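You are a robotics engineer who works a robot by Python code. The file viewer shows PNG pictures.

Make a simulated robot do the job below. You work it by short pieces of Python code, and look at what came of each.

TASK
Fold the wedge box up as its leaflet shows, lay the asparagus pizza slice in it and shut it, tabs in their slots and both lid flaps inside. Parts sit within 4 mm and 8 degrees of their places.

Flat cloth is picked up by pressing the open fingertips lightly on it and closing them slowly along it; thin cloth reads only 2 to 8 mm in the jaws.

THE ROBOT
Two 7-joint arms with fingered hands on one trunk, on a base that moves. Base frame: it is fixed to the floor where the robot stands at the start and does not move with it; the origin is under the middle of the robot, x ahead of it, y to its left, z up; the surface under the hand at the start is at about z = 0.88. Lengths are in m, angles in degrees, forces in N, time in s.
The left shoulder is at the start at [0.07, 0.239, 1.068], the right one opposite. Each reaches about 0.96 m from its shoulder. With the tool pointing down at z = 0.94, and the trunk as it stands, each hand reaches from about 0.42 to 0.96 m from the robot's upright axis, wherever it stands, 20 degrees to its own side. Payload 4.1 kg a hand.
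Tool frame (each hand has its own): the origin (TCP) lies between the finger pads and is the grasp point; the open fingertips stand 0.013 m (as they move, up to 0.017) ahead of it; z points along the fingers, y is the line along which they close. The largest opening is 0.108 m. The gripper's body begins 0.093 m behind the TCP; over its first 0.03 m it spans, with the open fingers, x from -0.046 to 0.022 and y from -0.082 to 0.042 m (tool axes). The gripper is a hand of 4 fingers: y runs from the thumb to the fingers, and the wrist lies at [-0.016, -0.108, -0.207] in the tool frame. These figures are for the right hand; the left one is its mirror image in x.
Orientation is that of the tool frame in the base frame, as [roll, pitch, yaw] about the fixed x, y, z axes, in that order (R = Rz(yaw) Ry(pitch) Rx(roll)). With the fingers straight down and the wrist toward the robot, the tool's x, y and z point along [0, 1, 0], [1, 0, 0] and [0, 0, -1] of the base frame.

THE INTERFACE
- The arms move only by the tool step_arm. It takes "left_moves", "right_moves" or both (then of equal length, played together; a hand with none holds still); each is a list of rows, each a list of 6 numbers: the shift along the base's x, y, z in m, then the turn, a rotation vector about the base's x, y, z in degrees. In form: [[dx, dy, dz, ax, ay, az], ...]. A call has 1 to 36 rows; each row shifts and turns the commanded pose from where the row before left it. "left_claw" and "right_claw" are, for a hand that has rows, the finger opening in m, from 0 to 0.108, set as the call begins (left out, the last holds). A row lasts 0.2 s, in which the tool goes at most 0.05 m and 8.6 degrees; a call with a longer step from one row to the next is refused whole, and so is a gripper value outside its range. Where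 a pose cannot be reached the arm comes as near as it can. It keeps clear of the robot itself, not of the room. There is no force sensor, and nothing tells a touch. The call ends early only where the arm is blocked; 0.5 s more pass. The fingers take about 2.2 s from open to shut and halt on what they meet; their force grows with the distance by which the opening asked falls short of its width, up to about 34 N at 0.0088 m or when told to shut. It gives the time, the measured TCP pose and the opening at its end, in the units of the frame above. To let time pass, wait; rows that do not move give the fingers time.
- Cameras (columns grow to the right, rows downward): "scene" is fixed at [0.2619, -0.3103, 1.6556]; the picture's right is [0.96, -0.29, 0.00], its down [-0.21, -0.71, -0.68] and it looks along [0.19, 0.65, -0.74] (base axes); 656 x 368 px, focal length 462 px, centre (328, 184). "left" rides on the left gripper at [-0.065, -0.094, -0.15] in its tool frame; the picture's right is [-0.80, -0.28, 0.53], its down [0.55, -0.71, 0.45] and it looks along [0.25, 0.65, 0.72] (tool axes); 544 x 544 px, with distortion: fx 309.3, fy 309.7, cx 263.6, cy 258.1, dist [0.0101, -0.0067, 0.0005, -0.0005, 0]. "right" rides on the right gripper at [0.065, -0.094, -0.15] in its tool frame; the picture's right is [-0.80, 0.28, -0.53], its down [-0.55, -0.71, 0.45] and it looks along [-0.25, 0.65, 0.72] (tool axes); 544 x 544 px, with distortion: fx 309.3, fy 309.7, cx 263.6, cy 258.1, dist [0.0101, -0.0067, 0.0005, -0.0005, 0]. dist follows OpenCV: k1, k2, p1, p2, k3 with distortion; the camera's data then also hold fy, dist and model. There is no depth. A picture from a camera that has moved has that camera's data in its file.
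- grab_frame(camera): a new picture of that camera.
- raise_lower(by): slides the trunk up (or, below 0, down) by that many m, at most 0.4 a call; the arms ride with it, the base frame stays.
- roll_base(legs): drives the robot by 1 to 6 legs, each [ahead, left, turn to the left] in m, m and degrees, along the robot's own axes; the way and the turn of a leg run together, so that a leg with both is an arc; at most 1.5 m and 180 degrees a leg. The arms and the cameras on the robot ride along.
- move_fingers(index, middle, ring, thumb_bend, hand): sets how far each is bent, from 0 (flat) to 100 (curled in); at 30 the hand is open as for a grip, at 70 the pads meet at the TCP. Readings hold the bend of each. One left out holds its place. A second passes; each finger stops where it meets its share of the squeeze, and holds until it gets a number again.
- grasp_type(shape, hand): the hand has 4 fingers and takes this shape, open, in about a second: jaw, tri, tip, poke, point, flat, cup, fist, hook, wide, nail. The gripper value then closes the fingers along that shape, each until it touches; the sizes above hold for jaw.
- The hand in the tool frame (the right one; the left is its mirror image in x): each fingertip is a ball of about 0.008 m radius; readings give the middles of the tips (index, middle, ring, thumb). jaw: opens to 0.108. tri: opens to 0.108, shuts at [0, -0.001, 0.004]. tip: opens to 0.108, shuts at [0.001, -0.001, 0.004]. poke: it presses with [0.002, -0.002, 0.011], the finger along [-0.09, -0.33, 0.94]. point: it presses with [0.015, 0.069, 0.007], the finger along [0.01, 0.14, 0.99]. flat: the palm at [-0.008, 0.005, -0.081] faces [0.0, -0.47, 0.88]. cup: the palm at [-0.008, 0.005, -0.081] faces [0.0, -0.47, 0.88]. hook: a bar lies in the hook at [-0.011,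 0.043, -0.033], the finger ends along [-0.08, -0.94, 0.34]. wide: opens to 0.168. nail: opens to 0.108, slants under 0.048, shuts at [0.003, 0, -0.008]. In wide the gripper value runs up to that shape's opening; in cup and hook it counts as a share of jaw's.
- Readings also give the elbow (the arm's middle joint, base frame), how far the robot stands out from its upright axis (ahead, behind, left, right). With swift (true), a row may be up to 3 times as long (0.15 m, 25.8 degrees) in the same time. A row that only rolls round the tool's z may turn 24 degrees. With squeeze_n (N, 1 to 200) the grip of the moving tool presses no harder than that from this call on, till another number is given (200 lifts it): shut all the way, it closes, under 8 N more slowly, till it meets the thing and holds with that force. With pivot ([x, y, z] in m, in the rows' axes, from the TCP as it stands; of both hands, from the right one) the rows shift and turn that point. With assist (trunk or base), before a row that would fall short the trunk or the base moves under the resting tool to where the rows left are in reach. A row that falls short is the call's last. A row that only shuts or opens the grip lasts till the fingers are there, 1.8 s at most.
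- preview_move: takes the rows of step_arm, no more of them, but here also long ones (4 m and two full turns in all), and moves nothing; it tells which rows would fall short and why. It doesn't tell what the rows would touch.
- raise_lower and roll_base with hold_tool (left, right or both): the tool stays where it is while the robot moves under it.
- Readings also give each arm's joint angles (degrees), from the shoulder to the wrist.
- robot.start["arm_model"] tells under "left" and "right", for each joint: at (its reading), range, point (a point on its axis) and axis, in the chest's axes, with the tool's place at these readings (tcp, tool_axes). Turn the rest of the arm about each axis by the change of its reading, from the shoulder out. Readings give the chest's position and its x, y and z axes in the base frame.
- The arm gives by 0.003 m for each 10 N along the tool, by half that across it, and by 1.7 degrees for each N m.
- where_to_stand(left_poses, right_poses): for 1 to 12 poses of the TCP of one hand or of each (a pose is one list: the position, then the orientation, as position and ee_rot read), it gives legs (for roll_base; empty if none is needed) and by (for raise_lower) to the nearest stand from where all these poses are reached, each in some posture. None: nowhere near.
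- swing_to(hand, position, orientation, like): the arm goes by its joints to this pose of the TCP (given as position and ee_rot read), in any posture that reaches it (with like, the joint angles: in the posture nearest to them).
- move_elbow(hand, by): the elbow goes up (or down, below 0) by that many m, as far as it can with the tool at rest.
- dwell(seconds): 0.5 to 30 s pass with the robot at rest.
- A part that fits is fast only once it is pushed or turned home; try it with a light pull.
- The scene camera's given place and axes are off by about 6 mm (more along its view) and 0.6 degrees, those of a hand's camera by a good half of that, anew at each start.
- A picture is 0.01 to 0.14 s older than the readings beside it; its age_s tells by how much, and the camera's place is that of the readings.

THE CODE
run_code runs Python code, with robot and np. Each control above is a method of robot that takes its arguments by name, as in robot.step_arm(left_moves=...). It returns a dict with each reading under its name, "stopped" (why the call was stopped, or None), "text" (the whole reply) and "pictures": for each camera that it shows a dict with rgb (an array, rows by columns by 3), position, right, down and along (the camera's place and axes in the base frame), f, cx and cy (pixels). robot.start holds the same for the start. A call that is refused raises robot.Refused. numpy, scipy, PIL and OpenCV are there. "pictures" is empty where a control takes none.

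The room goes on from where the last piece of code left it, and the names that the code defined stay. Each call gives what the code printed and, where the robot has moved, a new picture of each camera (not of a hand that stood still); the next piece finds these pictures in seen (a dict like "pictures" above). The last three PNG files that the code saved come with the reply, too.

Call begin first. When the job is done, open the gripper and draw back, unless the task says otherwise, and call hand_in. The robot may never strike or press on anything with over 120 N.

Request:
begin()

```text
The code runs in /workdir/runs/start0.
time_s: 0.0
left_position: [0.4174, 0.5298, 1.1504]
left_ee_rot: [-179.9, 0.0, 89.9]
left_opening: 0.1076
left_shape: jaw
left_bend: [30.0, 30.0, 30.0, 30.0]
left_fingertips: [[-0.0087, 0.0611, 0.004], [0.0104, 0.0621, 0.0049], [0.0277, 0.0617, 0.0003], [0.0069, -0.0611, 0.0018]]
left_joint angles: [1.3, 91.2, 50.8, 118.2, 97.8, -102.8, 30.2]
left_elbow: [0.094, 0.6213, 1.1027]
right_position: [0.6908, 0.0688, 1.1858]
right_ee_rot: [-179.9, 0.2, 90.0]
right_opening: 0.1078
right_shape: jaw
right_bend: [30.0, 30.0, 30.0, 30.0]
right_fingertips: [[0.009, 0.0607, 0.0045], [-0.0092, 0.0624, 0.0047], [-0.0277, 0.0618, -0.0003], [-0.0067, -0.0611, 0.0026]]
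right_joint angles: [115.8, 28.8, -66.0, 54.0, -102.0, 90.9, -130.5]
right_elbow: [0.4274, -0.2213, 1.2818]
trunk travel left (down, up): [-0.575, 0.365]
robot x, y, heading: [0.0004, 0.0003, -0.1]
stands out: [0.773, 0.289, 0.693, 0.309]
chest position: [0.0042, 0.0019, 1.0684]
chest axes: [[1.0, 0.0, -0.0034], [0.0, 1.0, -0.0023], [0.0034, 0.0023, 1.0]]
at 0 s; pictures: scene, right, left
```

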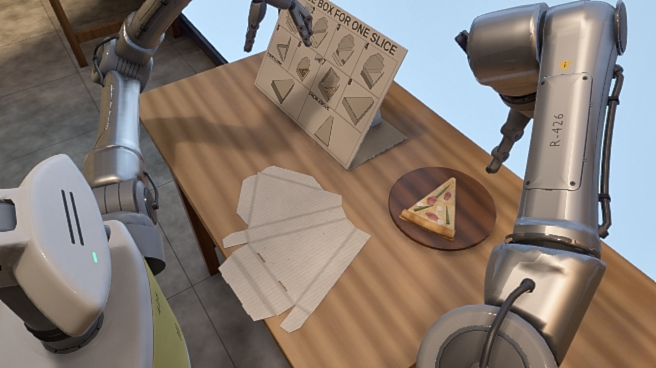

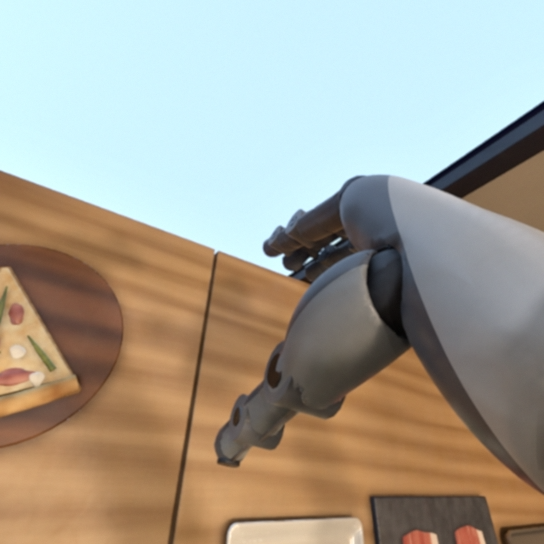

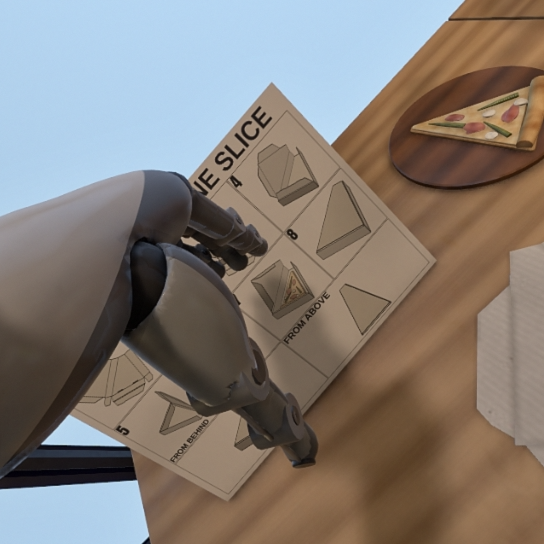

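```python
import numpy as np, cv2, json
from PIL import Image
from scipy.spatial.transform import Rotation as Rot
S=robot.start
print(S.keys())
for k,v in S['pictures'].items():
    print(k,{a:(b if a!='rgb' else b.shape) for a,b in v.items()})
print(S['arm_model'])
def save(img,name,scale=1,crop=None):
    if crop: img=img[crop[1]:crop[3],crop[0]:crop[2]]
    if scale!=1: img=cv2.resize(img,None,fx=scale,fy=scale,interpolation=cv2.INTER_CUBIC)
    Image.fromarray(img).save(name)
sc=S['pictures']['scene']['rgb']
save(sc,'a.png',5,(200,150,400,350))
save(sc,'b.png',5,(240,0,420,180))
```

```text
dict_keys(['stopped', 'text', 'time_s', 'left_position', 'left_ee_rot', 'left_opening', 'left_shape', 'left_bend', 'left_fingertips', 'left_joint angles', 'left_elbow', 'right_position', 'right_ee_rot', 'right_opening', 'right_shape', 'right_bend', 'right_fingertips', 'right_joint angles', 'right_elbow', 'trunk travel left (down, up)', 'robot x, y, heading', 'stands out', 'chest position', 'chest axes', 'pictures', 'arm_model'])
scene {'position': array([ 0.2619, -0.3103,  1.6556]), 'right': array([ 0.9583, -0.2857,  0.    ]), 'down': array([-0.2105, -0.7062, -0.676 ]), 'along': array([ 0.1931,  0.6478, -0.7369]), 'f': 462.1, 'cx': 328.0, 'cy': 184.0, 'age_s': 0.076, 'rgb': (368, 656, 3)}
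right {'position': array([0.5968, 0.1332, 1.3365]), 'right': array([ 0.2836, -0.7971,  0.533 ]), 'down': array([-0.7064, -0.5495, -0.4459]), 'along': array([ 0.6485, -0.2501, -0.719 ]), 'f': 309.3, 'cx': 263.6, 'cy': 258.1, 'fy': 309.7, 'dist': array([ 0.0101, -0.0067,  0.0005, -0.0005,  0.    ]), 'model': 'radial', 'age_s': 0.096, 'rgb': (544, 544, 3)}
left {'position': array([0.3246, 0.4647, 1.3005]), 'right': array([-0.2831, -0.7976, -0.5327]), 'down': array([-0.7064,  0.549 , -0.4467]), 'along': array([ 0.6488,  0.2498, -0.7188]), 'f': 309.3, 'cx': 263.6, 'cy': 258.1, 'fy': 309.7, 'dist': array([ 0.0101, -0.0067,  0.0005, -0.0005,  0.    ]), 'model': 'radial', 'age_s': 0.066, 'rgb': (544, 544, 3)}
{'left': {'at': [1.31, 91.24, 50.83, 118.19, 97.82, -102.8, 30.15], 'range': [[-66.0, 170.0], [-23.0, 147.0], [-147.0, 147.0], [2.0, 144.0], [-164.0, 164.0], [-115.0, 115.0], [-172.0, 172.0]], 'point': [[0.0663, 0.1632, 0.0009], [0.0668, 0.2368, 0.0011], [0.0675, 0.3516, 0.0038], [0.0885, 0.6188, 0.0352], [0.1544, 0.5943, 0.1201], [0.3008, 0.54, 0.2941], [0.3342, 0.5402, 0.2504]], 'axis': [[0.001, -0.9547, -0.2977], [0.9997, -0.0068, 0.0253], [-0.0062, -0.9997, -0.0241], [0.7911, 0.0098, -0.6116], [-0.5361, 0.4924, -0.6856], [-0.3994, -0.8635, -0.3079], [-0.6064, -0.003, 0.7951]], 'slides': [False, False, False, False, False, False, False], 'tcp': [0.4102, 0.5246, 0.0877], 'tool_axes': [[-0.0001, 1.0, 0.0038], [1.0, 0.0, 0.0058], [0.0058, 0.0038, -1.0]]}, 'right': {'at': [115.81, 28.79, -66.03, 54.01, -102.04, 90.85, -130.52], 'range': [[-66.0, 170.0], [-23.0, 147.0], [-147.0, 147.0], [2.0, 144.0], [-164.0, 164.0], [-115.0, 115.0], [-172.0, 172.0]], 'point': [[0.0663, -0.1681, 0.0001], [0.0858, -0.2326, 0.0299], [0.1869, -0.2403, 0.0839], [0.4224, -0.2272, 0.2149], [0.4988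, -0.167, 0.267], [0.5733, 0.0457, 0.3288], [0.6066, 0.0459, 0.2851]], 'axis': [[-0.001, -0.956, 0.2933], [0.4384, -0.2641, -0.8591], [0.8802, -0.0672, 0.4698], [-0.4744, -0.1496, 0.8675], [0.5076, 0.7587, 0.4084], [-0.6044, 0.6513, -0.4587], [0.6064, 0.0027, -0.7952]], 'slides': [False, False, False, False, False, False, False], 'tcp': [0.6827, 0.0627, 0.1225], 'tool_axes': [[0.0001, 1.0, 0.0035], [1.0, -0.0001, 0.0058], [0.0058, 0.0035, -1.0]]}}
at 0 s; pictures: a.png, b.png
```

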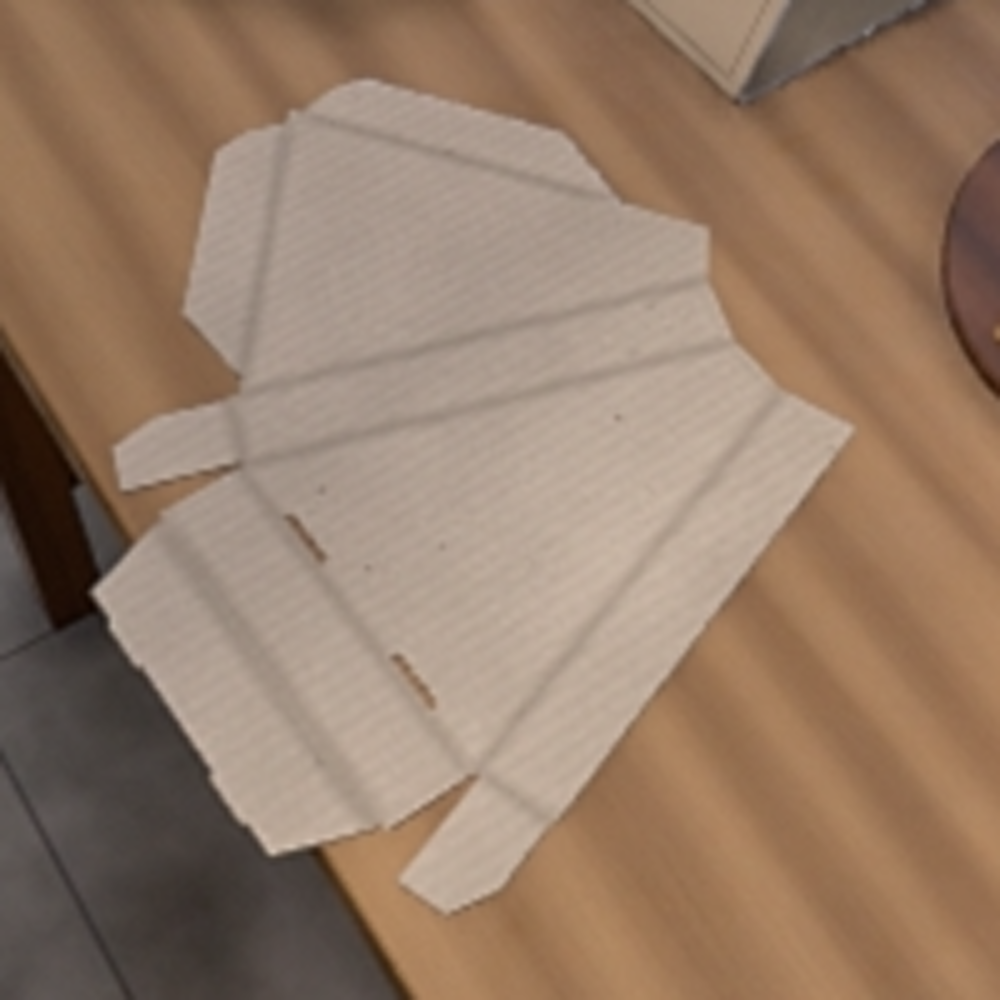

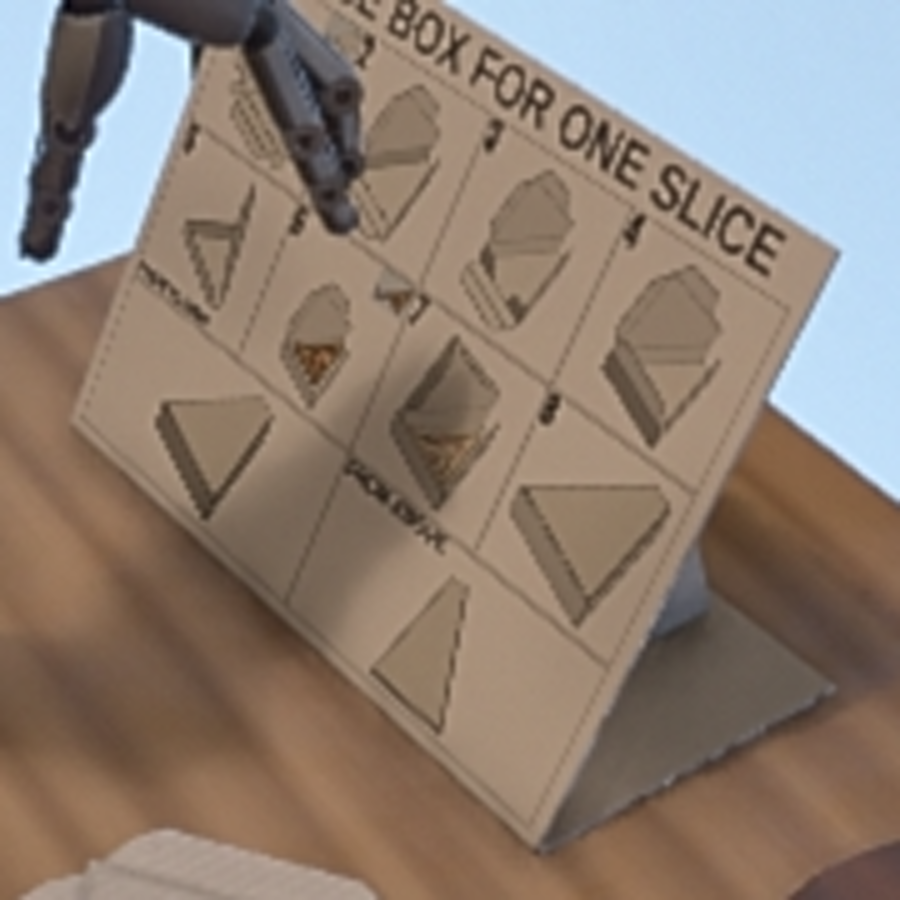

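```python
def ray(cam,uv):
    uv=np.array(uv,float).reshape(-1,2)
    f=cam['f'];fy=cam.get('fy',f)
    K=np.array([[f,0,cam['cx']],[0,fy,cam['cy']],[0,0,1]])
    if 'dist' in cam:
        n=cv2.undistortPoints(uv.reshape(-1,1,2),K,np.array(cam['dist'])).reshape(-1,2)
    else: n=(uv-[cam['cx'],cam['cy']])/[f,fy]
    d=n[:,:1]*cam['right']+n[:,1:]*cam['down']+cam['along']
    return d
def onz(cam,uv,z=0.88):
    d=ray(cam,uv);p=np.array(cam['position'])
    return p+d*((z-p[2])/d[:,2:])
def proj(cam,P):
    P=np.array(P,float).reshape(-1,3)-cam['position']
    X=np.stack([P@cam['right'],P@cam['down'],P@cam['along']],1)
    f=cam['f'];fy=cam.get('fy',f)
    K=np.array([[f,0,cam['cx']],[0,fy,cam['cy']],[0,0,1]])
    return cv2.projectPoints(X,np.zeros(3),np.zeros(3),K,np.array(cam.get('dist',np.zeros(5))))[0].reshape(-1,2)
def tri(obs):
    A=np.zeros((3,3));b=np.zeros(3)
    for cam,uv in obs:
        d=ray(cam,uv)[0];d/=np.linalg.norm(d);M=np.eye(3)-np.outer(d,d);A+=M;b+=M@cam['position']
    P=np.linalg.solve(A,b)
    return P,[np.round(proj(c,P)[0]-uv,1) for c,uv in obs]
def ortho(cam,xr,yr,z=0.88,res=0.0005):
    # image up = +x, right = -y
    xs=np.arange(xr[1],xr[0],-res);ys=np.arange(yr[1],yr[0],-res)
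    X,Y=np.meshgrid(xs,ys,indexing='ij')
    uv=proj(cam,np.stack([X.ravel(),Y.ravel(),np.full(X.size,z)],1)).reshape(X.shape+(2,)).astype(np.float32)
    return cv2.remap(cam['rgb'],uv[...,0],uv[...,1],cv2.INTER_CUBIC)
def grid(img,xr,yr,res,step=0.05):
    img=img.copy()
    for x in np.arange(np.ceil(xr[0]/step)*step,xr[1],step):
        r=int(round((xr[1]-x)/res));cv2.line(img,(0,r),(12,r),(255,0,0),1);cv2.putText(img,'%.2f'%x,(14,r+4),0,0.4,(255,0,0),1)
        for y in np.arange(np.ceil(yr[0]/step)*step,yr[1],step):
            c=int(round((yr[1]-y)/res));cv2.drawMarker(img,(c,r),(0,0,255),cv2.MARKER_CROSS,6,1)
    for y in np.arange(np.ceil(yr[0]/step)*step,yr[1],step):
        c=int(round((yr[1]-y)/res));cv2.putText(img,'%.2f'%y,(c-15,12),0,0.4,(255,0,0),1)
    return img
np.set_printoptions(precision=4,suppress=True,linewidth=160)
c=S['pictures']['scene']
xr=(0.15,1.0);yr=(-0.2,0.95)
save(grid(ortho(c,xr,yr,0.88,0.001),xr,yr,0.001,0.1),'a.png')
cl=S['pictures']['left']
print(tri([(c,(348,170)),(cl,(436,260))]))
print(tri([(c,(408,50)),(cl,(272,82))]))
print(tri([(c,(453,178)),(cl,(411,130))]))
```

```text
(array([0.5187, 0.3884, 0.8937]), [array([ 0.2, -0.1]), array([0.3, 0.3])])
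(array([0.6534, 0.4387, 1.1501]), [array([-0.2,  0.5]), array([-0.8, -0.6])])
(array([0.7296, 0.2861, 0.9057]), [array([-0.3,  0.3]), array([-0.4, -0.3])])
at 0 s; pictures: a.png
```

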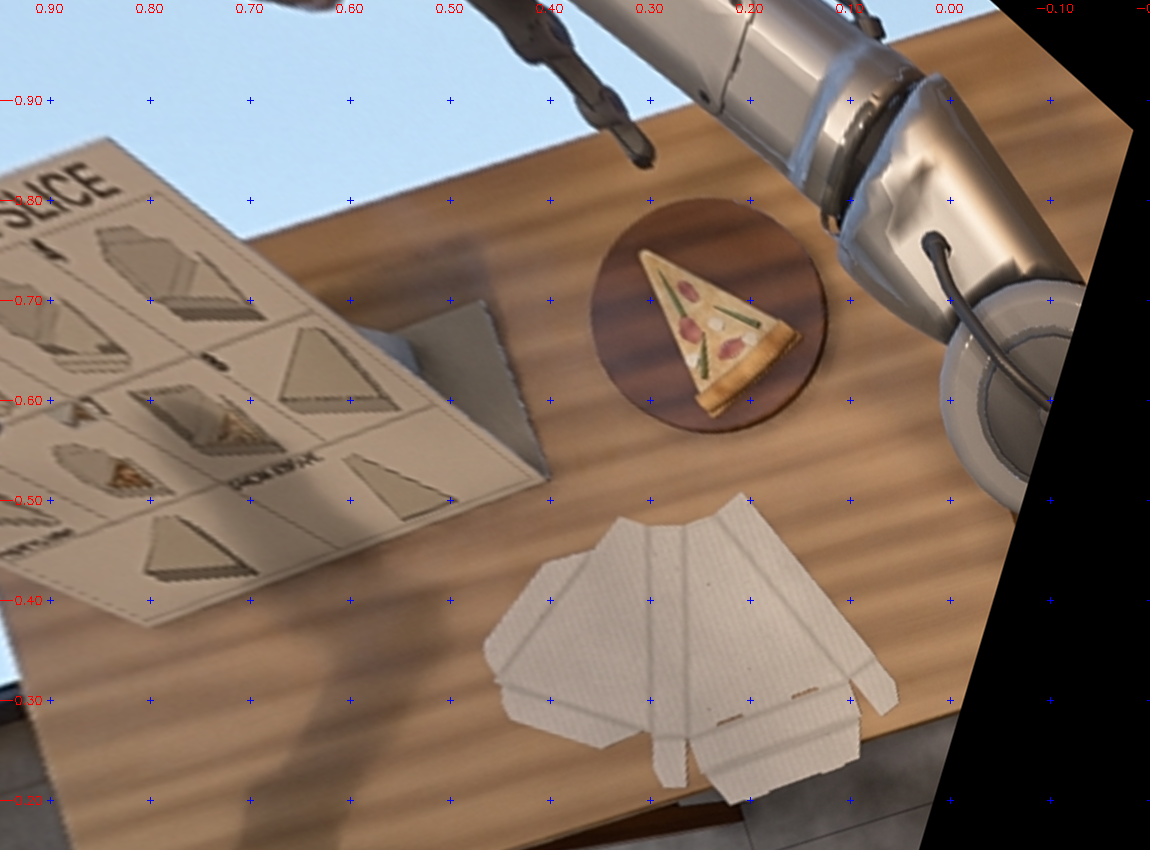

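```python
ST={'last':S}
def rpy2R(r): return Rot.from_euler('xyz',r,degrees=True).as_matrix()
def R2rpy(R): return Rot.from_matrix(R).as_euler('xyz',degrees=True)
def rot(axis,deg):
    a=np.array(axis,float);return Rot.from_rotvec(a/np.linalg.norm(a)*np.radians(deg)).as_matrix()
def pose(h,r=None):
    r=r or ST['last'];return np.array(r[h+'_position']),rpy2R(r[h+'_ee_rot'])
CMD={h:pose(h) for h in('left','right')}
def upd(r):
    ST['last']=r
    if r.get('stopped'): print('STOPPED:',r['stopped'])
    return r
def sync(*hs):
    for h in hs or ('left','right'): CMD[h]=pose(h)
def rows_to(p0,R0,p1,R1,v=0.04,w=7,n=None):
    dp=np.array(p1)-p0;rv=Rot.from_matrix(R1@R0.T).as_rotvec(degrees=True)
    if n is None: n=max(1,int(np.ceil(max(np.linalg.norm(dp)/v,np.linalg.norm(rv)/w)-1e-9)))
    return [list(np.r_[dp/n,rv/n])]*n
def path_rows(h,wps,v=0.04,w=7):
    p,R=CMD[h];rows=[]
    for q,Q in wps:
        q=p if q is None else np.array(q,float);Q=R if Q is None else Q
        rows+=rows_to(p,R,q,Q,v,w);p,R=q,Q
    return rows
def play(L=None,Rr=None,**kw):
    n=max(len(L or []),len(Rr or []))
    if L: L=list(L)+[[0]*6]*(n-len(L))
    if Rr: Rr=list(Rr)+[[0]*6]*(n-len(Rr))
    for i in range(0,n,36):
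        a=dict(kw)
        if L: a['left_moves']=[[float(x) for x in r] for r in L[i:i+36]]
        if Rr: a['right_moves']=[[float(x) for x in r] for r in Rr[i:i+36]]
        r=upd(robot.step_arm(**a))
        for h,rows in(('left',L),('right',Rr)):
            if rows:
                p,R=CMD[h]
                for row in rows[i:i+36]:
                    p=p+np.array(row[:3]);R=Rot.from_rotvec(row[3:],degrees=True).as_matrix()@R
                CMD[h]=(p,R)
        if r.get('stopped'):
            print(r['text']);break
    return r
def err(h):
    p,R=pose(h);q,Q=CMD[h]
    return np.round((p-q)*1000,1),np.round(Rot.from_matrix(R@Q.T).as_rotvec(degrees=True),1)
def rep(*hs):
    r=ST['last']
    for h in hs or('left','right'):
        print(h,r[h+'_position'],r[h+'_ee_rot'],'open',r[h+'_opening'],'err',*err(h),'q',r[h+'_joint angles'])
def go(h,p=None,R=None,v=0.04,w=7,claw=None,wps=None,**kw):
    rows=path_rows(h,wps or [(p,R)],v,w)
    if claw is not None: kw[h+'_claw']=claw
    r=play(rows if h=='left' else None,rows if h=='right' else None,**kw)
    return r
def pv(h,wps):
    rows=path_rows(h,wps,0.1,20)
    return robot.preview_move(**{h+'_moves':[[float(x) for x in r] for r in rows]})['text']
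def grab(c): return robot.grab_frame(camera=c)['pictures'][c]
p,R=CMD['left']
R1=rot([0,0,1],25)@rot([0,1,0],-10)@R
print(pv('left',[([0.33,0.56,1.10],R1)]))
R1=rot([0,0,1],25)@R
print(pv('left',[([0.33,0.6,1.05],R1)]))
```

```text
every row is in reach
left fingertips at the last pose, as now bent (base frame): [[0.388, 0.576, 1.108], [0.381, 0.594, 1.108], [0.373, 0.61, 1.112], [0.272, 0.54, 1.088]]
every row is in reach
left fingertips at the last pose, as now bent (base frame): [[0.388, 0.617, 1.047], [0.381, 0.634, 1.047], [0.374, 0.651, 1.051], [0.271, 0.579, 1.049]]
at 0 s; pictures: scene
```

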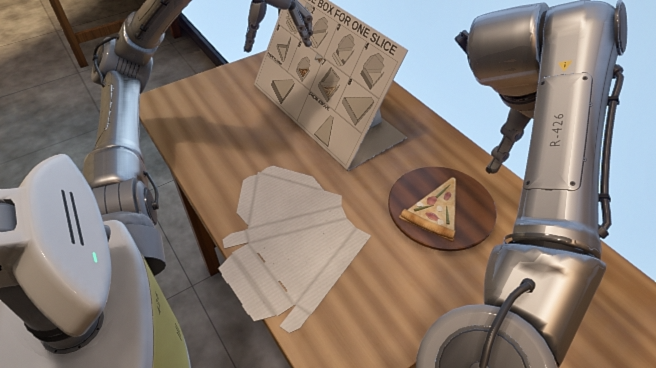

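```python
r=go('left',[0.33,0.6,1.05],R1);rep('left')
A0=np.array([0.5187,0.3884,0.8937]);A1=np.array([0.6534,0.4387,1.1501])
up=(A1-A0);H=np.linalg.norm(up);up/=H
lf=np.cross([0,0,1],up);lf/=np.linalg.norm(lf)
def leaf(cam,res=0.00035):
    a=np.arange(0.44,-0.01,-res);b=np.arange(H+0.01,-0.01,-res)
    B,A=np.meshgrid(b,a,indexing='ij')
    P=A0+A.reshape(-1,1)*lf+B.reshape(-1,1)*up
    uv=proj(cam,P).reshape(A.shape+(2,)).astype(np.float32)
    return cv2.remap(cam['rgb'],uv[...,0],uv[...,1],cv2.INTER_CUBIC)
save(leaf(grab('left')),'a.png')
```

```text
left [0.3293, 0.5972, 1.0517] [-179.8, -0.1, 114.7] open 0.1076 err [-0.7 -2.8  1.7] [ 0.   0.1 -0.2] q [-33.2, 75.7, 73.2, 132.6, 83.2, -100.9, 42.1]
at 2 s; pictures: scene, left, a.png
```

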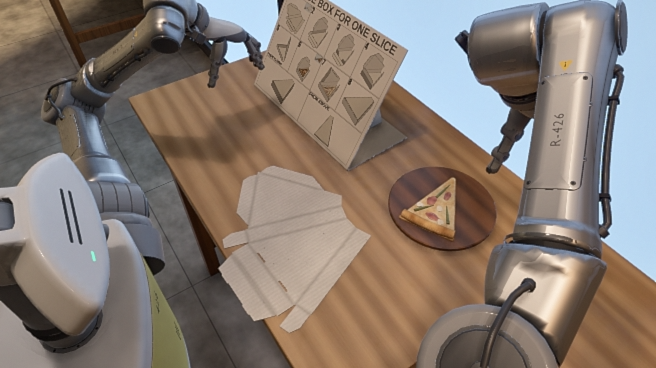

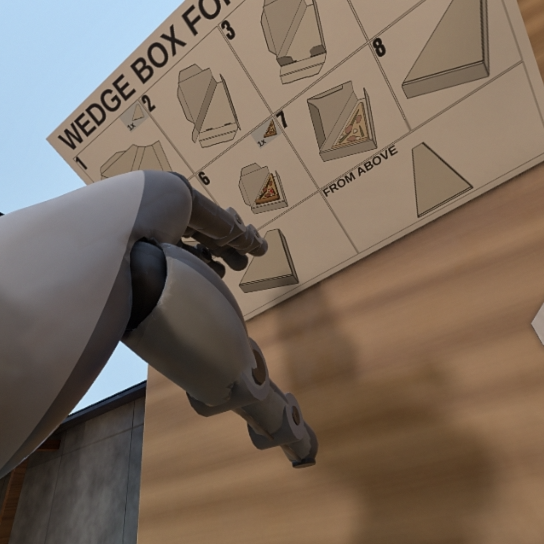

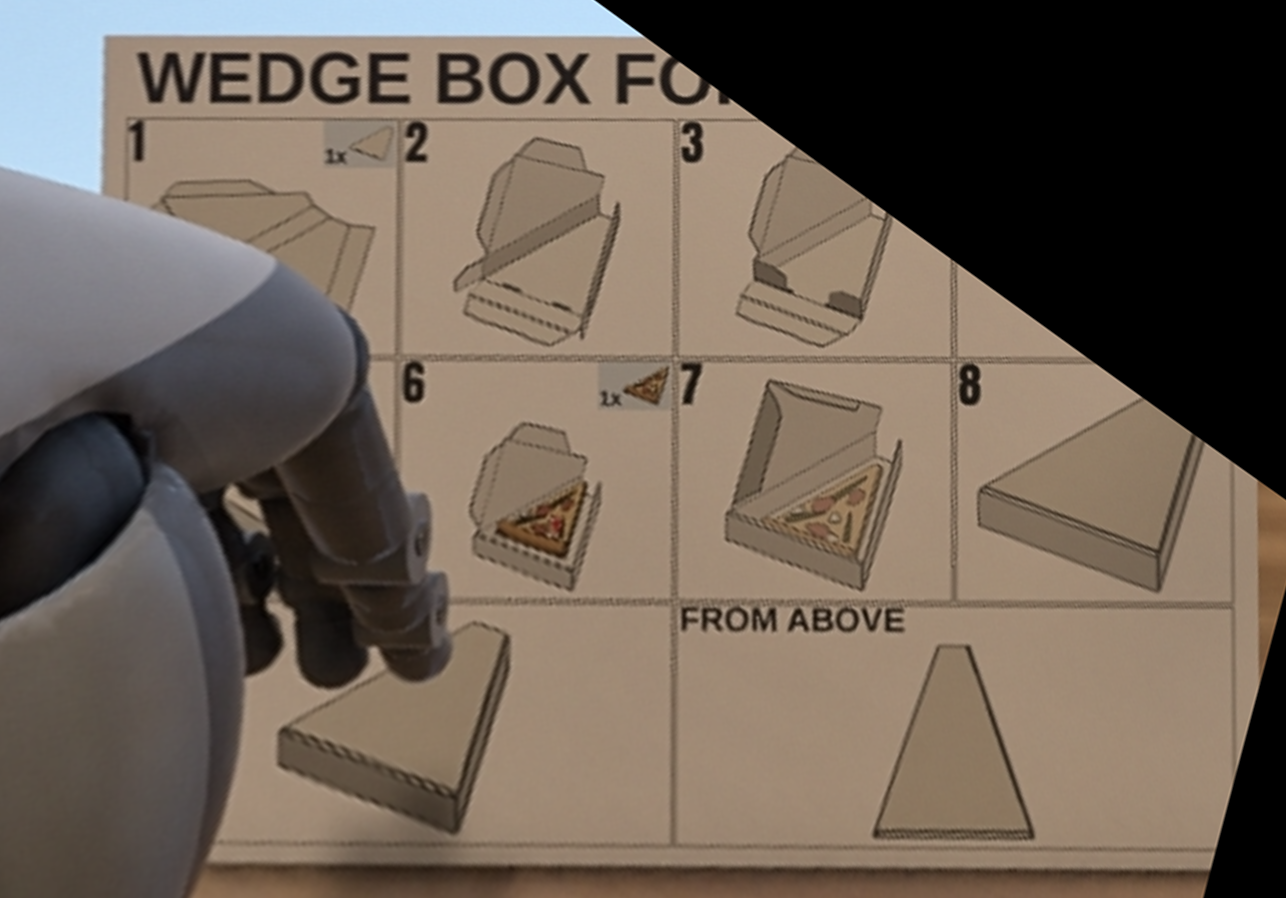

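```python
R2=rot([0,0,1],35)@rot([0,1,0],-12)@R
print(pv('left',[([0.41,0.56,1.13],R2),([0.33,0.70,1.10],rot([0,0,1],45)@R)]))
r=go('left',[0.41,0.56,1.13],R2);rep('left')
save(leaf(grab('left')),'a.png')
r=go('left',[0.33,0.70,1.08],rot([0,0,1],45)@R);rep('left')
save(leaf(grab('left')),'b.png')
```

```text
every row is in reach
left fingertips at the last pose, as now bent (base frame): [[0.379, 0.735, 1.097], [0.366, 0.75, 1.097], [0.354, 0.762, 1.101], [0.282, 0.661, 1.099]]
left [0.4095, 0.5599, 1.1299] [167.9, 0.2, 125.0] open 0.1076 err [-0.5 -0.1 -0.1] [-0.1 -0.3  0.1] q [-31.7, 91.0, 69.4, 133.2, 73.1, -97.5, 63.5]
left [0.3292, 0.6998, 1.0802] [-179.8, 0.2, 135.2] open 0.1076 err [-0.8 -0.2  0.2] [-0.2 -0.1  0.3] q [-36.7, 80.9, 72.8, 117.3, 72.9, -102.5, 46.9]
at 5 s; pictures: scene, left, a.png, b.png
```

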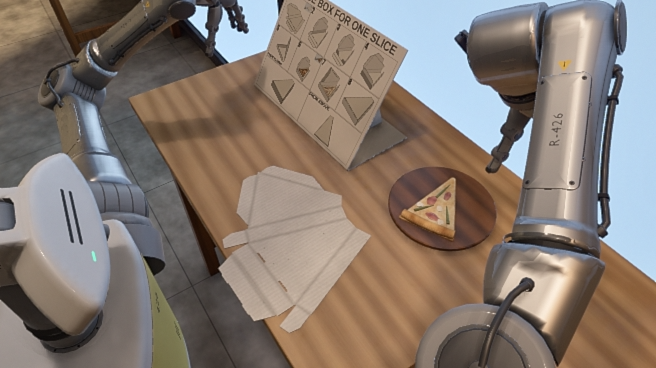

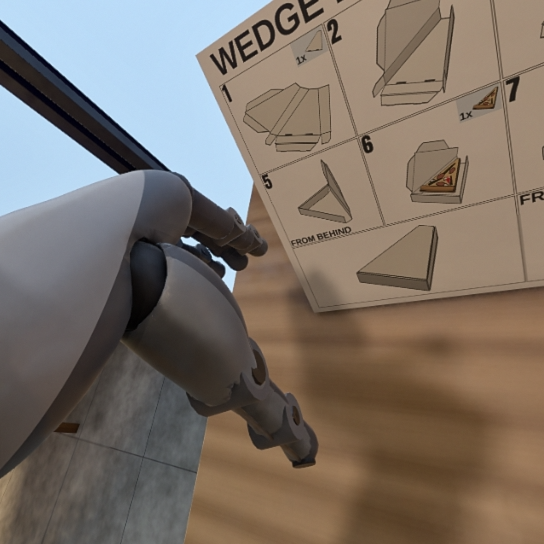

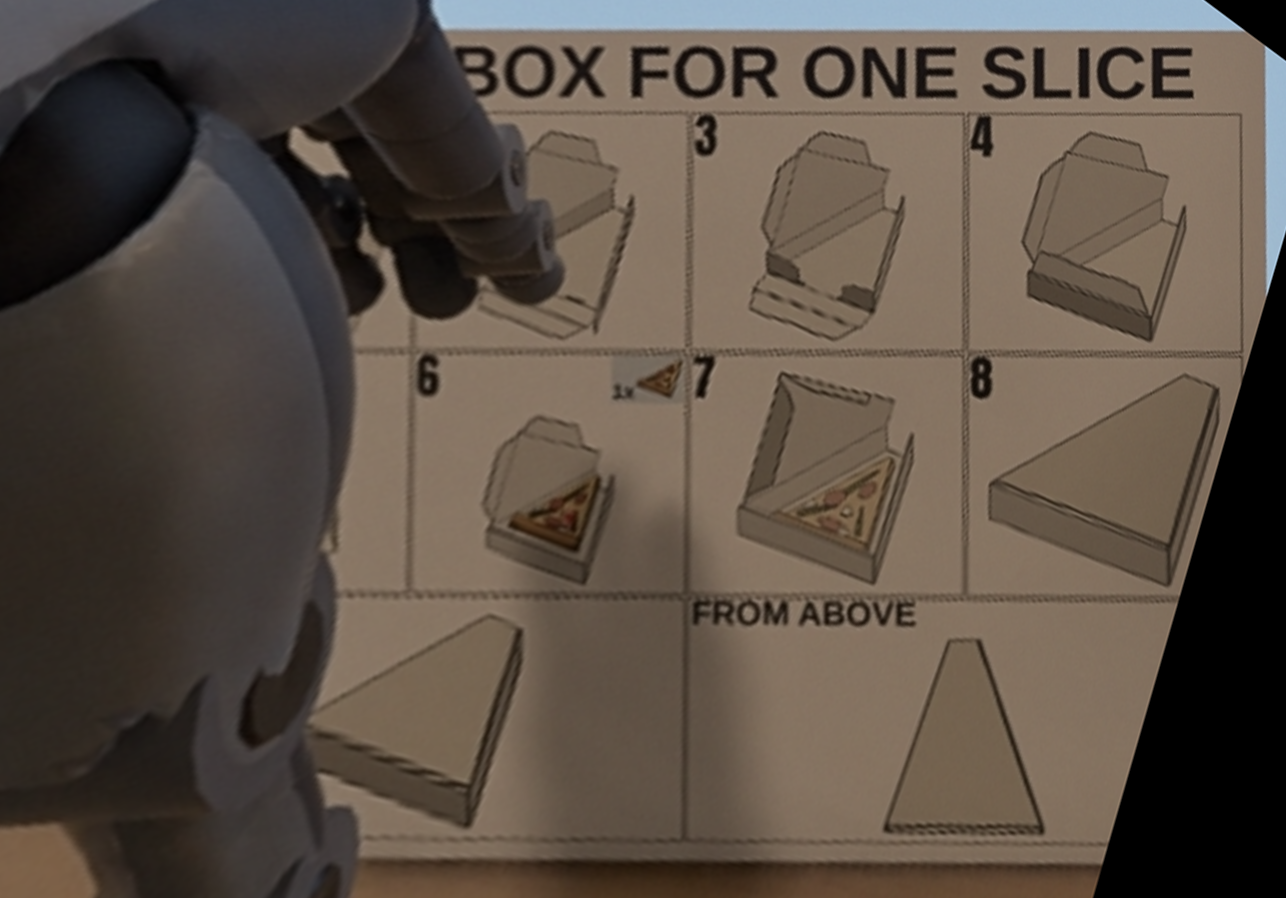

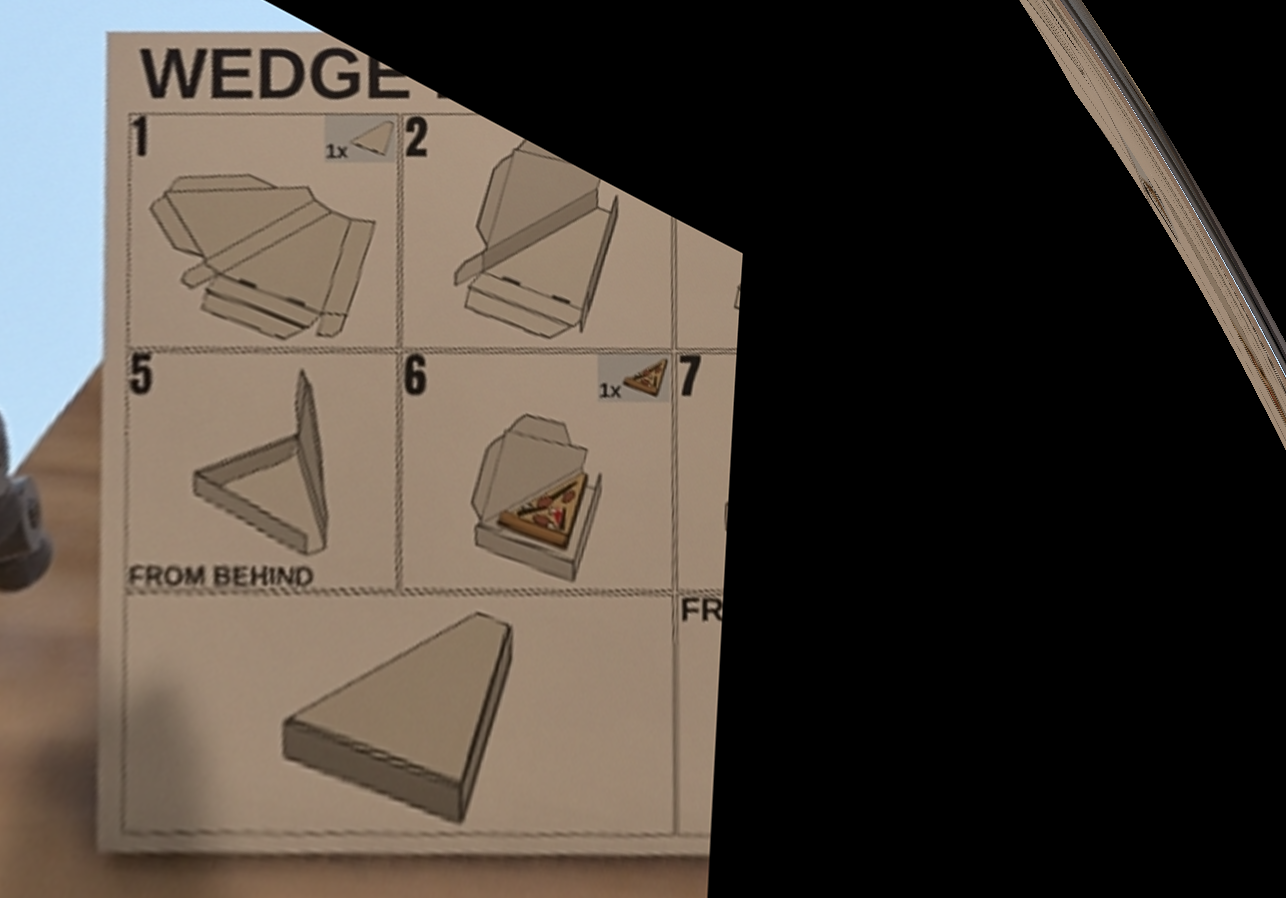

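```python
R0=rpy2R([180,0,90])
def Rz(a): return rot([0,0,1],a)
print(pv('right',[([0.55,-0.1,1.15],Rz(0)@R0),([0.36,0.05,1.02],Rz(20)@R0)]))
print(pv('left',[([0.33,0.55,1.08],Rz(10)@R0),([0.34,0.40,1.02],Rz(-10)@R0)]))
r=go('right',[0.55,-0.15,1.15],R0);rep('right')
r=go('left',wps=[([0.33,0.55,1.08],Rz(10)@R0),([0.34,0.42,1.04],Rz(-10)@R0)]);rep('left')
```

```text
every row is in reach
right fingertips at the last pose, as now bent (base frame): [[0.413, 0.077, 1.017], [0.421, 0.06, 1.017], [0.427, 0.043, 1.021], [0.304, 0.02, 1.019]]
left hand would fall short: row 4 (row 4: joint 4 at its end (1 is at the shoulder); short by 0.07 m and 9.0 degrees; another posture of the arm reaches the last pose; with assist the robot looks for a place from which the rows are in reach)
left fingertips at the last pose, as now bent (base frame): [[0.398, 0.379, 1.017], [0.403, 0.398, 1.017], [0.406, 0.416, 1.021], [0.281, 0.416, 1.019]]
right [0.5504, -0.1507, 1.1488] [179.8, -0.3, 90.0] open 0.1078 err [ 0.4 -0.7 -1.2] [ 0.3 -0.2 -0. ] q [104.5, 67.3, -59.3, 103.6, -93.2, 94.2, -119.8]
left [0.3366, 0.4531, 1.0493] [-179.9, 0.1, 84.9] open 0.1076 err [-3.4 33.1  9.3] [-0.1  0.1  4.9] q [-61.3, 82.4, 93.4, 143.9, 102.7, -75.4, 33.2]
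at 10 s; pictures: scene, right, left
```

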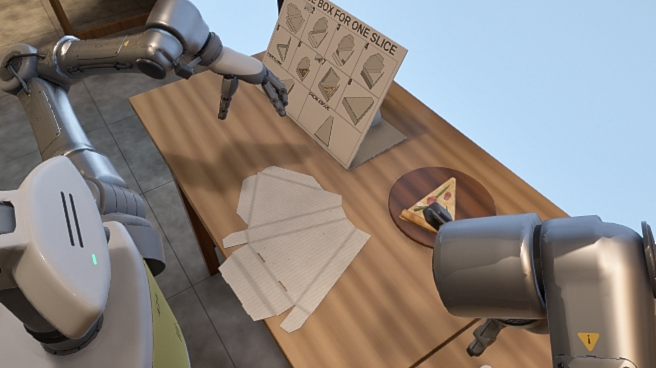

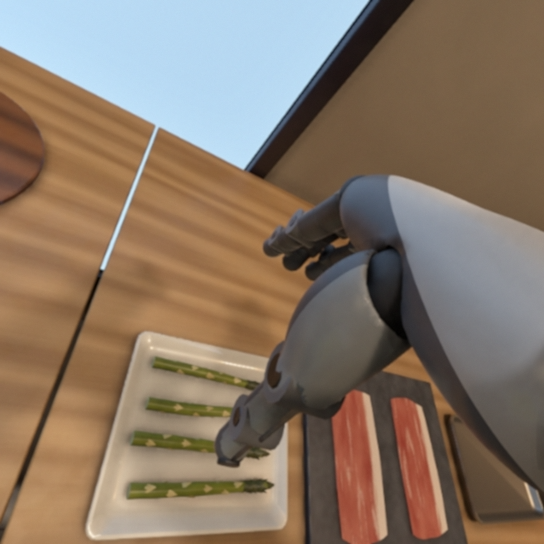

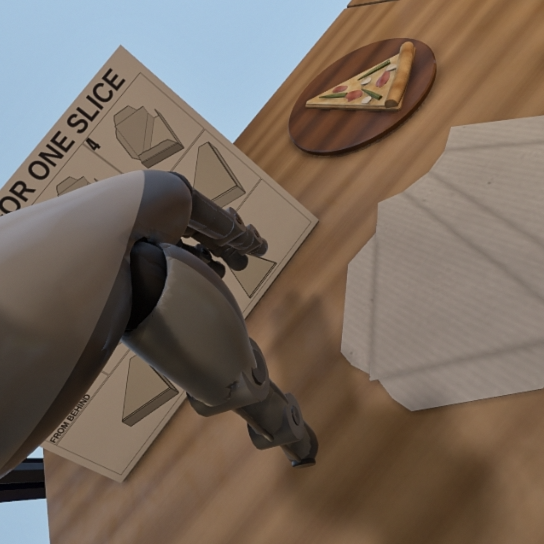

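```python
print(ST['last']['text'])
c=seen['scene'];cl=seen['left']
for a,b in [((370,236),(451,127)),((341,196),(378,203)),((259,172),(370,379))]:
    print(tri([(c,a),(cl,b)]))
E=onz(c,[(130,98),(175,178),(215,243),(265,321),(290,363)],0.88);print(E)
d=E[0]-E[-1];print(np.degrees(np.arctan2(d[1],d[0]))-90)
```

```text
time_s: 9.5
left_position: [0.3366, 0.4531, 1.0493]
left_ee_rot: [-179.9, 0.1, 84.9]
left_opening: 0.1076
left_shape: jaw
left_bend: [30.0, 30.0, 30.0, 30.0]
left_fingertips: [[-0.0087, 0.0611, 0.004], [0.0104, 0.0621, 0.0049], [0.0277, 0.0617, 0.0003], [0.0069, -0.0611, 0.0018]]
left_joint angles: [-61.3, 82.4, 93.4, 143.9, 102.7, -75.4, 33.2]
left_elbow: [-0.0638, 0.6021, 1.1262]
left hand out of reach, approached as far as the arm can: row 9 (row 9: joint 4 at its end (1 is at the shoulder); short by 0.035 m and 5.0 degrees)
right_position: [0.5487, -0.1498, 1.149]
right_ee_rot: [-179.8, -0.2, 90.0]
right_opening: 0.1078
right_shape: jaw
right_bend: [30.0, 30.0, 30.0, 30.0]
right_fingertips: [[0.009, 0.0607, 0.0045], [-0.0092, 0.0624, 0.0047], [-0.0277, 0.0618, -0.0003], [-0.0067, -0.0611, 0.0026]]
right_joint angles: [104.8, 67.2, -59.5, 103.4, -92.9, 94.4, -120.0]
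right_elbow: [0.3453, -0.4708, 1.2537]
left joints allow a turn about the tool's z of: [140.0, 0.0]
trunk travel left (down, up): [-0.575, 0.365]
robot x, y, heading: [0.0005, 0.0003, -0.1]
stands out: [0.632, 0.289, 0.682, 0.541]
chest position: [0.0012, 0.0027, 1.0672]
chest axes: [[1.0, 0.0, -0.0025], [0.0, 1.0, -0.0014], [0.0025, 0.0014, 1.0]]
(array([0.5046, 0.2016, 0.8893]), [array([ 0.3, -0.3]), array([0.8, 0.3])])
(array([0.4802, 0.3206, 0.8903]), [array([ 0.2, -0.2]), array([0.5, 0.3])])
(array([0.3213, 0.4418, 0.8926]), [array([ 0.2, -0.1]), array([0.5, 0.5])])
[[ 0.0356  0.8341  0.88  ]
 [ 0.1325  0.4903  0.88  ]
 [ 0.1977  0.2809  0.88  ]
 [ 0.2619  0.0847  0.88  ]
 [ 0.2873 -0.0014  0.88  ]]
16.770388173616894
at 10 s; pictures: none, as the robot has not moved
```

```python
r=upd(robot.roll_base(legs=[[-0.186,0.028,0],[0,0,16.8]]));print(r['text']);sync()
```

```text
time_s: 12.2
left_position: [0.0048, 0.5585, 1.0518]
left_ee_rot: [-179.8, 0.1, 101.9]
left_opening: 0.1076
left_shape: jaw
left_bend: [30.0, 30.0, 30.0, 30.0]
left_fingertips: [[-0.0087, 0.0611, 0.004], [0.0104, 0.0621, 0.0049], [0.0277, 0.0617, 0.0003], [0.0069, -0.0611, 0.0018]]
left_joint angles: [-61.2, 82.4, 93.4, 143.9, 102.8, -75.4, 33.2]
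left_elbow: [-0.4211, 0.583, 1.1247]
right_position: [0.3855, 0.0444, 1.1479]
right_ee_rot: [179.9, -0.2, 106.9]
right_opening: 0.1078
right_shape: jaw
right_bend: [30.0, 30.0, 30.0, 30.0]
right_fingertips: [[0.009, 0.0607, 0.0045], [-0.0092, 0.0624, 0.0047], [-0.0277, 0.0618, -0.0003], [-0.0067, -0.0611, 0.0026]]
right_joint angles: [104.8, 67.2, -59.5, 103.4, -92.9, 94.4, -120.0]
right_elbow: [0.2813, -0.3212, 1.2549]
trunk travel left (down, up): [-0.574, 0.366]
robot x, y, heading: [-0.1856, 0.0258, 17.0]
stands out: [0.632, 0.289, 0.681, 0.543]
chest position: [-0.1819, 0.0304, 1.0667]
chest axes: [[0.9566, 0.2912, -0.0023], [-0.2912, 0.9566, -0.0005], [0.0021, 0.0012, 1.0]]
at 12 s; pictures: scene, right, left
```

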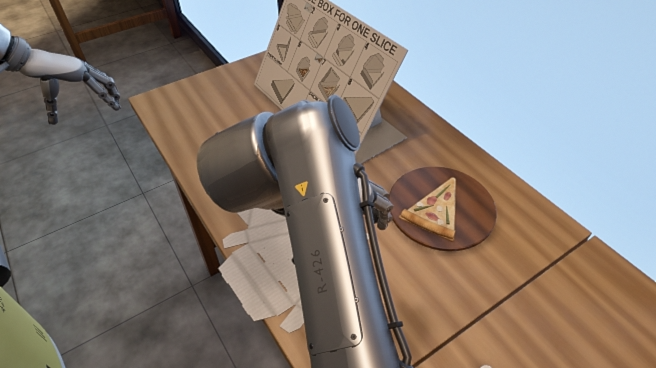

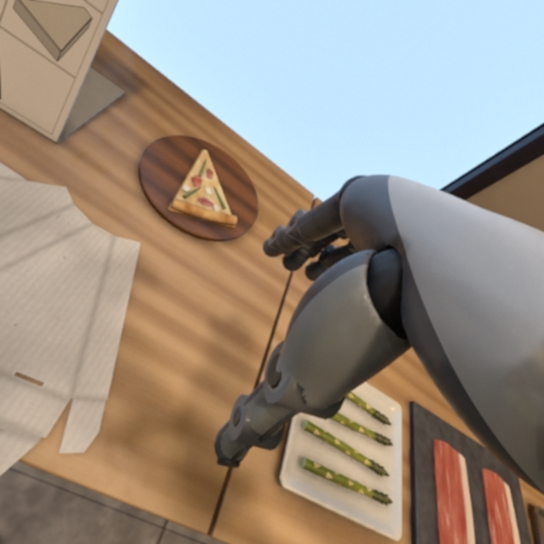

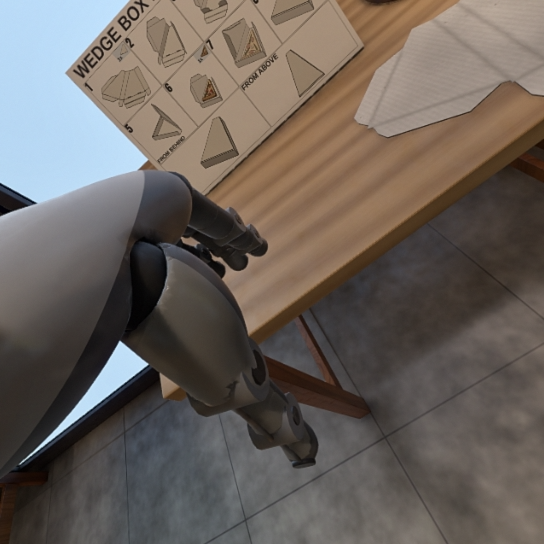

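```python
TH=16.8;RT=Rz(TH);OT=np.array([0.237,0.176,0.888])
def toT(p): return (np.array(p)-OT)@RT
def toB(p): return np.array(p)@RT.T+OT
def pose(h,r=None):
    r=r or ST['last'];return toT(r[h+'_position']),RT.T@rpy2R(r[h+'_ee_rot'])
def camT(c):
    c=dict(c);c['position']=toT(c['position'])
    for k in('right','down','along'): c[k]=np.array(c[k])@RT
    return c
def rowsB(rows): return [[float(x) for x in np.r_[RT@np.array(r[:3]),RT@np.array(r[3:])]] for r in rows]
def notes(r):
    keys=('time_s','left_','right_','trunk travel','robot x','stands out','chest ','left joints allow','right joints allow')
    return [l for l in r['text'].split('\n') if l.strip() and not l.startswith(keys)]
def upd(r):
    ST['last']=r
    n=notes(r)
    if r.get('stopped'): print('STOPPED:',r['stopped'])
    if n: print('NOTE:',n)
    ST['bad']=bool(r.get('stopped')) or any(('out of reach' in l or 'short' in l or 'blocked' in l) for l in n)
    return r
def play(L=None,Rr=None,**kw):
    n=max(len(L or []),len(Rr or []))
    if L: L=list(L)+[[0]*6]*(n-len(L))
    if Rr: Rr=list(Rr)+[[0]*6]*(n-len(Rr))
    for i in range(0,n,36):
        a=dict(kw)
        if L: a['left_moves']=rowsB(L[i:i+36])
        if Rr: a['right_moves']=rowsB(Rr[i:i+36])
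        r=upd(robot.step_arm(**a))
        for h,rows in(('left',L),('right',Rr)):
            if rows:
                p,R=CMD[h]
                for row in rows[i:i+36]:
                    p=p+np.array(row[:3]);R=Rot.from_rotvec(row[3:],degrees=True).as_matrix()@R
                CMD[h]=(p,R)
        if ST['bad']:
            sync(*[h for h,x in(('left',L),('right',Rr)) if x]);raise RuntimeError('move fell short')
    return r
def pv(h,wps):
    rows=path_rows(h,wps,0.1,20)
    return robot.preview_move(**{h+'_moves':rowsB(rows)})['text'].split('\n')[0]
def grab(c):
    cam=camT(robot.grab_frame(camera=c)['pictures'][c]);cam['name']=c
    if c!='scene': cam['tool']=pose(c)
    return cam
def rep(*hs):
    r=ST['last']
    for h in hs or('left','right'):
        p,R=pose(h)
        print(h,np.round(p*1000,1),np.round(R2rpy(R),1),'open',r[h+'_opening'],'err',*err(h),'q',r[h+'_joint angles'])
sync();rep()
print(pv('right',[([0.10,-0.12,0.12],R0)]))
print(pv('left',[([0.08,0.22,0.12],R0)]))
```

```text
left [-111.7  433.3  163.8] [-179.8    0.1   85.1] open 0.1076 err [0. 0. 0.] [0. 0. 0.] q [-61.2, 82.4, 93.4, 143.9, 102.8, -75.4, 33.2]
right [ 104.1 -168.9  259.9] [179.9  -0.2  90.1] open 0.1078 err [0. 0. 0.] [0. 0. 0.] q [104.8, 67.2, -59.5, 103.4, -92.9, 94.4, -120.0]
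every row is in reach
left hand would fall short: row 1, 2, 3 (row 1: joint 4 at its end (1 is at the shoulder); short by 0.085 m and 2.0 degrees; another posture of the arm reaches the last pose; with assist the robot looks for a place from which the rows are in reach)
at 12 s; pictures: scene
```

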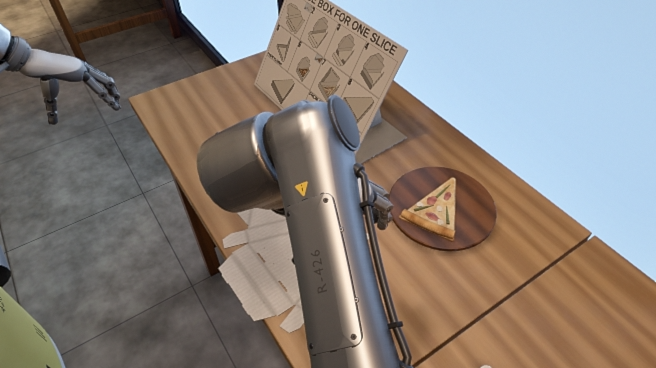

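```python
print(pv('left',[([0.05,0.43,0.16],R0),([0.10,0.2,0.14],R0)]))
go('left',wps=[([0.05,0.43,0.16],R0),([0.10,0.2,0.14],R0)])
go('right',[0.10,-0.14,0.14],R0);rep()
V={}
V['l1']=grab('left');V['r1']=grab('right')
```

```text
every row is in reach
left [101.  200.8 137.1] [179.8  -0.1  90. ] open 0.1076 err [ 1.   0.8 -2.9] [ 0.1 -0.2 -0. ] q [-47.1, 137.7, 62.5, 132.0, 79.4, -58.0, 83.1]
right [  99.5 -140.2  140.7] [180.   -0.1  90.1] open 0.1078 err [-0.5 -0.2  0.7] [0.1 0.  0.1] q [96.4, 63.3, -63.4, 114.7, -102.4, 88.8, -107.1]
at 17 s; pictures: scene, right, left
```

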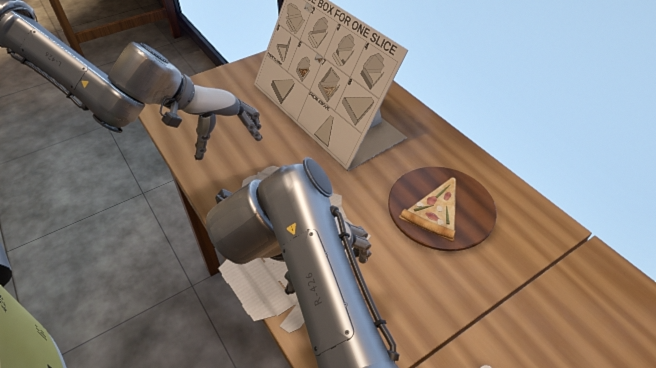

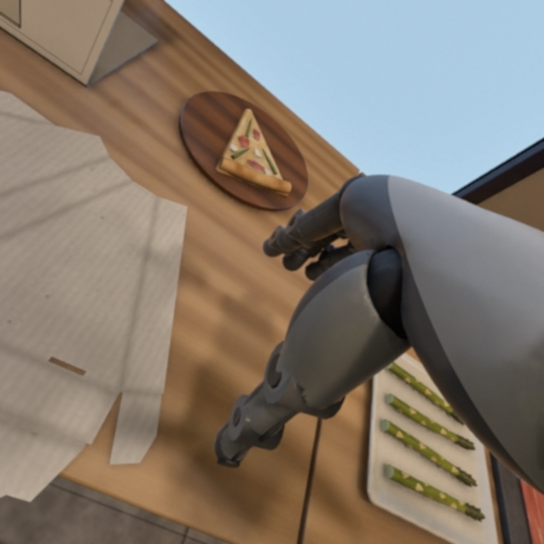

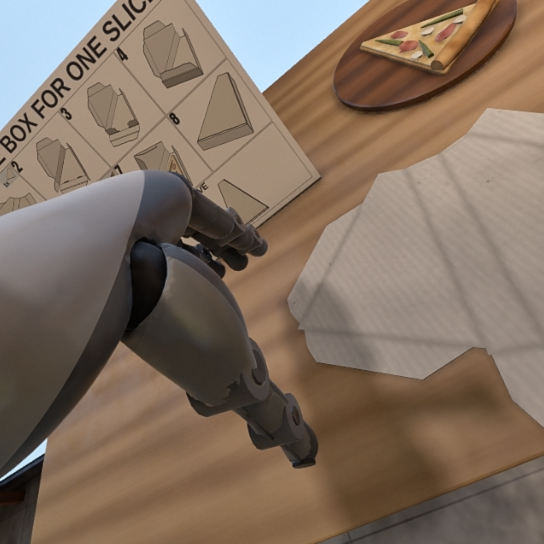

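```python
AM=S['arm_model']
def fk(h,q,r=None,full=False):
    m=AM[h];r=r or ST['last'];R=np.eye(3);t=np.zeros(3);pts=[];axs=[]
    for i in range(7):
        a=np.array(m['axis'][i]);pt=np.array(m['point'][i])
        pts.append(R@pt+t);axs.append(R@a)
        Ri=rot(a,q[i]-m['at'][i]);t=R@(pt-Ri@pt)+t;R=R@Ri
    C=np.array(r['chest axes']).T;c=np.array(r['chest position'])
    Rt=np.array(m['tool_axes']).T
    p=toT(C@(R@np.array(m['tcp'])+t)+c);Q=RT.T@C@R@Rt
    if full: return p,Q,toT(np.array(pts)@C.T+c),np.array(axs)@C.T@RT
    return p,Q
for h in('left','right'):
    p,Q,pts,axs=fk(h,ST['last'][h+'_joint angles'],full=True);print(p,pose(h)[0],R2rpy(Q));print(pts)
    print('wrist in tool',(pts[5]-p)@Q,(pts[6]-p)@Q,axs[6]@Q)
def ik(h,p,R,q0,it=60,r=None):
    q=np.array(q0,float);rg=np.array(AM[h]['range']);mid=rg.mean(1);half=(rg[:,1]-rg[:,0])/2
    for k in range(it):
        a,Q,pts,axs=fk(h,q,r,True)
        e=np.r_[p-a,0.2*Rot.from_matrix(R@Q.T).as_rotvec()]
        J=np.vstack([np.cross(axs,a-pts).T,0.2*axs.T])
        Ji=J.T@np.linalg.inv(J@J.T+1e-5*np.eye(6))
        g=-((q-mid)/half)**5*0.15*(k<it-10)
        dq=Ji@e+(np.eye(7)-Ji@J)@g
        dq*=min(1,0.3/max(1e-9,np.abs(dq).max()))
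        q=np.clip(q+np.degrees(dq),rg[:,0]+1,rg[:,1]-1)
    return q,np.linalg.norm(e)
q,e=ik('left',np.array([0.1,0.2,0.14]),R0,[96,63,63,115,102,-89,107]);print(q,e)
q,e=ik('right',np.array([0.1,-0.14,0.14]),R0,ST['last']['right_joint angles']);print(q,e)
```

```text
[0.0975 0.1984 0.1395] [0.101  0.2008 0.1371] [179.633   -0.235   89.9481]
[[-0.3769  0.1451  0.1793]
 [-0.3929  0.2167  0.1861]
 [-0.3503  0.2994  0.2534]
 [-0.2233  0.4772  0.4117]
 [-0.1536  0.3951  0.388 ]
 [-0.012   0.2139  0.3459]
 [ 0.0214  0.214   0.3022]]
wrist in tool [ 0.0162 -0.1082 -0.207 ] [ 0.0162 -0.0751 -0.1631] [ 0.     -0.6018 -0.7986]
[ 0.0961 -0.1415  0.143 ] [ 0.0995 -0.1402  0.1407] [179.9163  -0.2192  89.9892]
[[-0.3764 -0.1862  0.1786]
 [-0.3547 -0.2527  0.2016]
 [-0.2754 -0.3291  0.2344]
 [-0.0719 -0.4839  0.3207]
 [-0.0182 -0.3921  0.3503]
 [-0.0124 -0.1585  0.3497]
 [ 0.0207 -0.1583  0.3059]]
wrist in tool [-0.0163 -0.1082 -0.207 ] [-0.0162 -0.0752 -0.1631] [0.     0.6018 0.7987]
[ 83.4957  78.6573 -59.1431 138.4471  74.1042 -85.1352  80.5312] 3.624265481560722e-16
[ 110.1621   65.4549  -82.6426  114.0884  -97.6666   76.9468 -105.0304] 2.7350887685314425e-16
at 17 s; pictures: none, as the robot has not moved
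```

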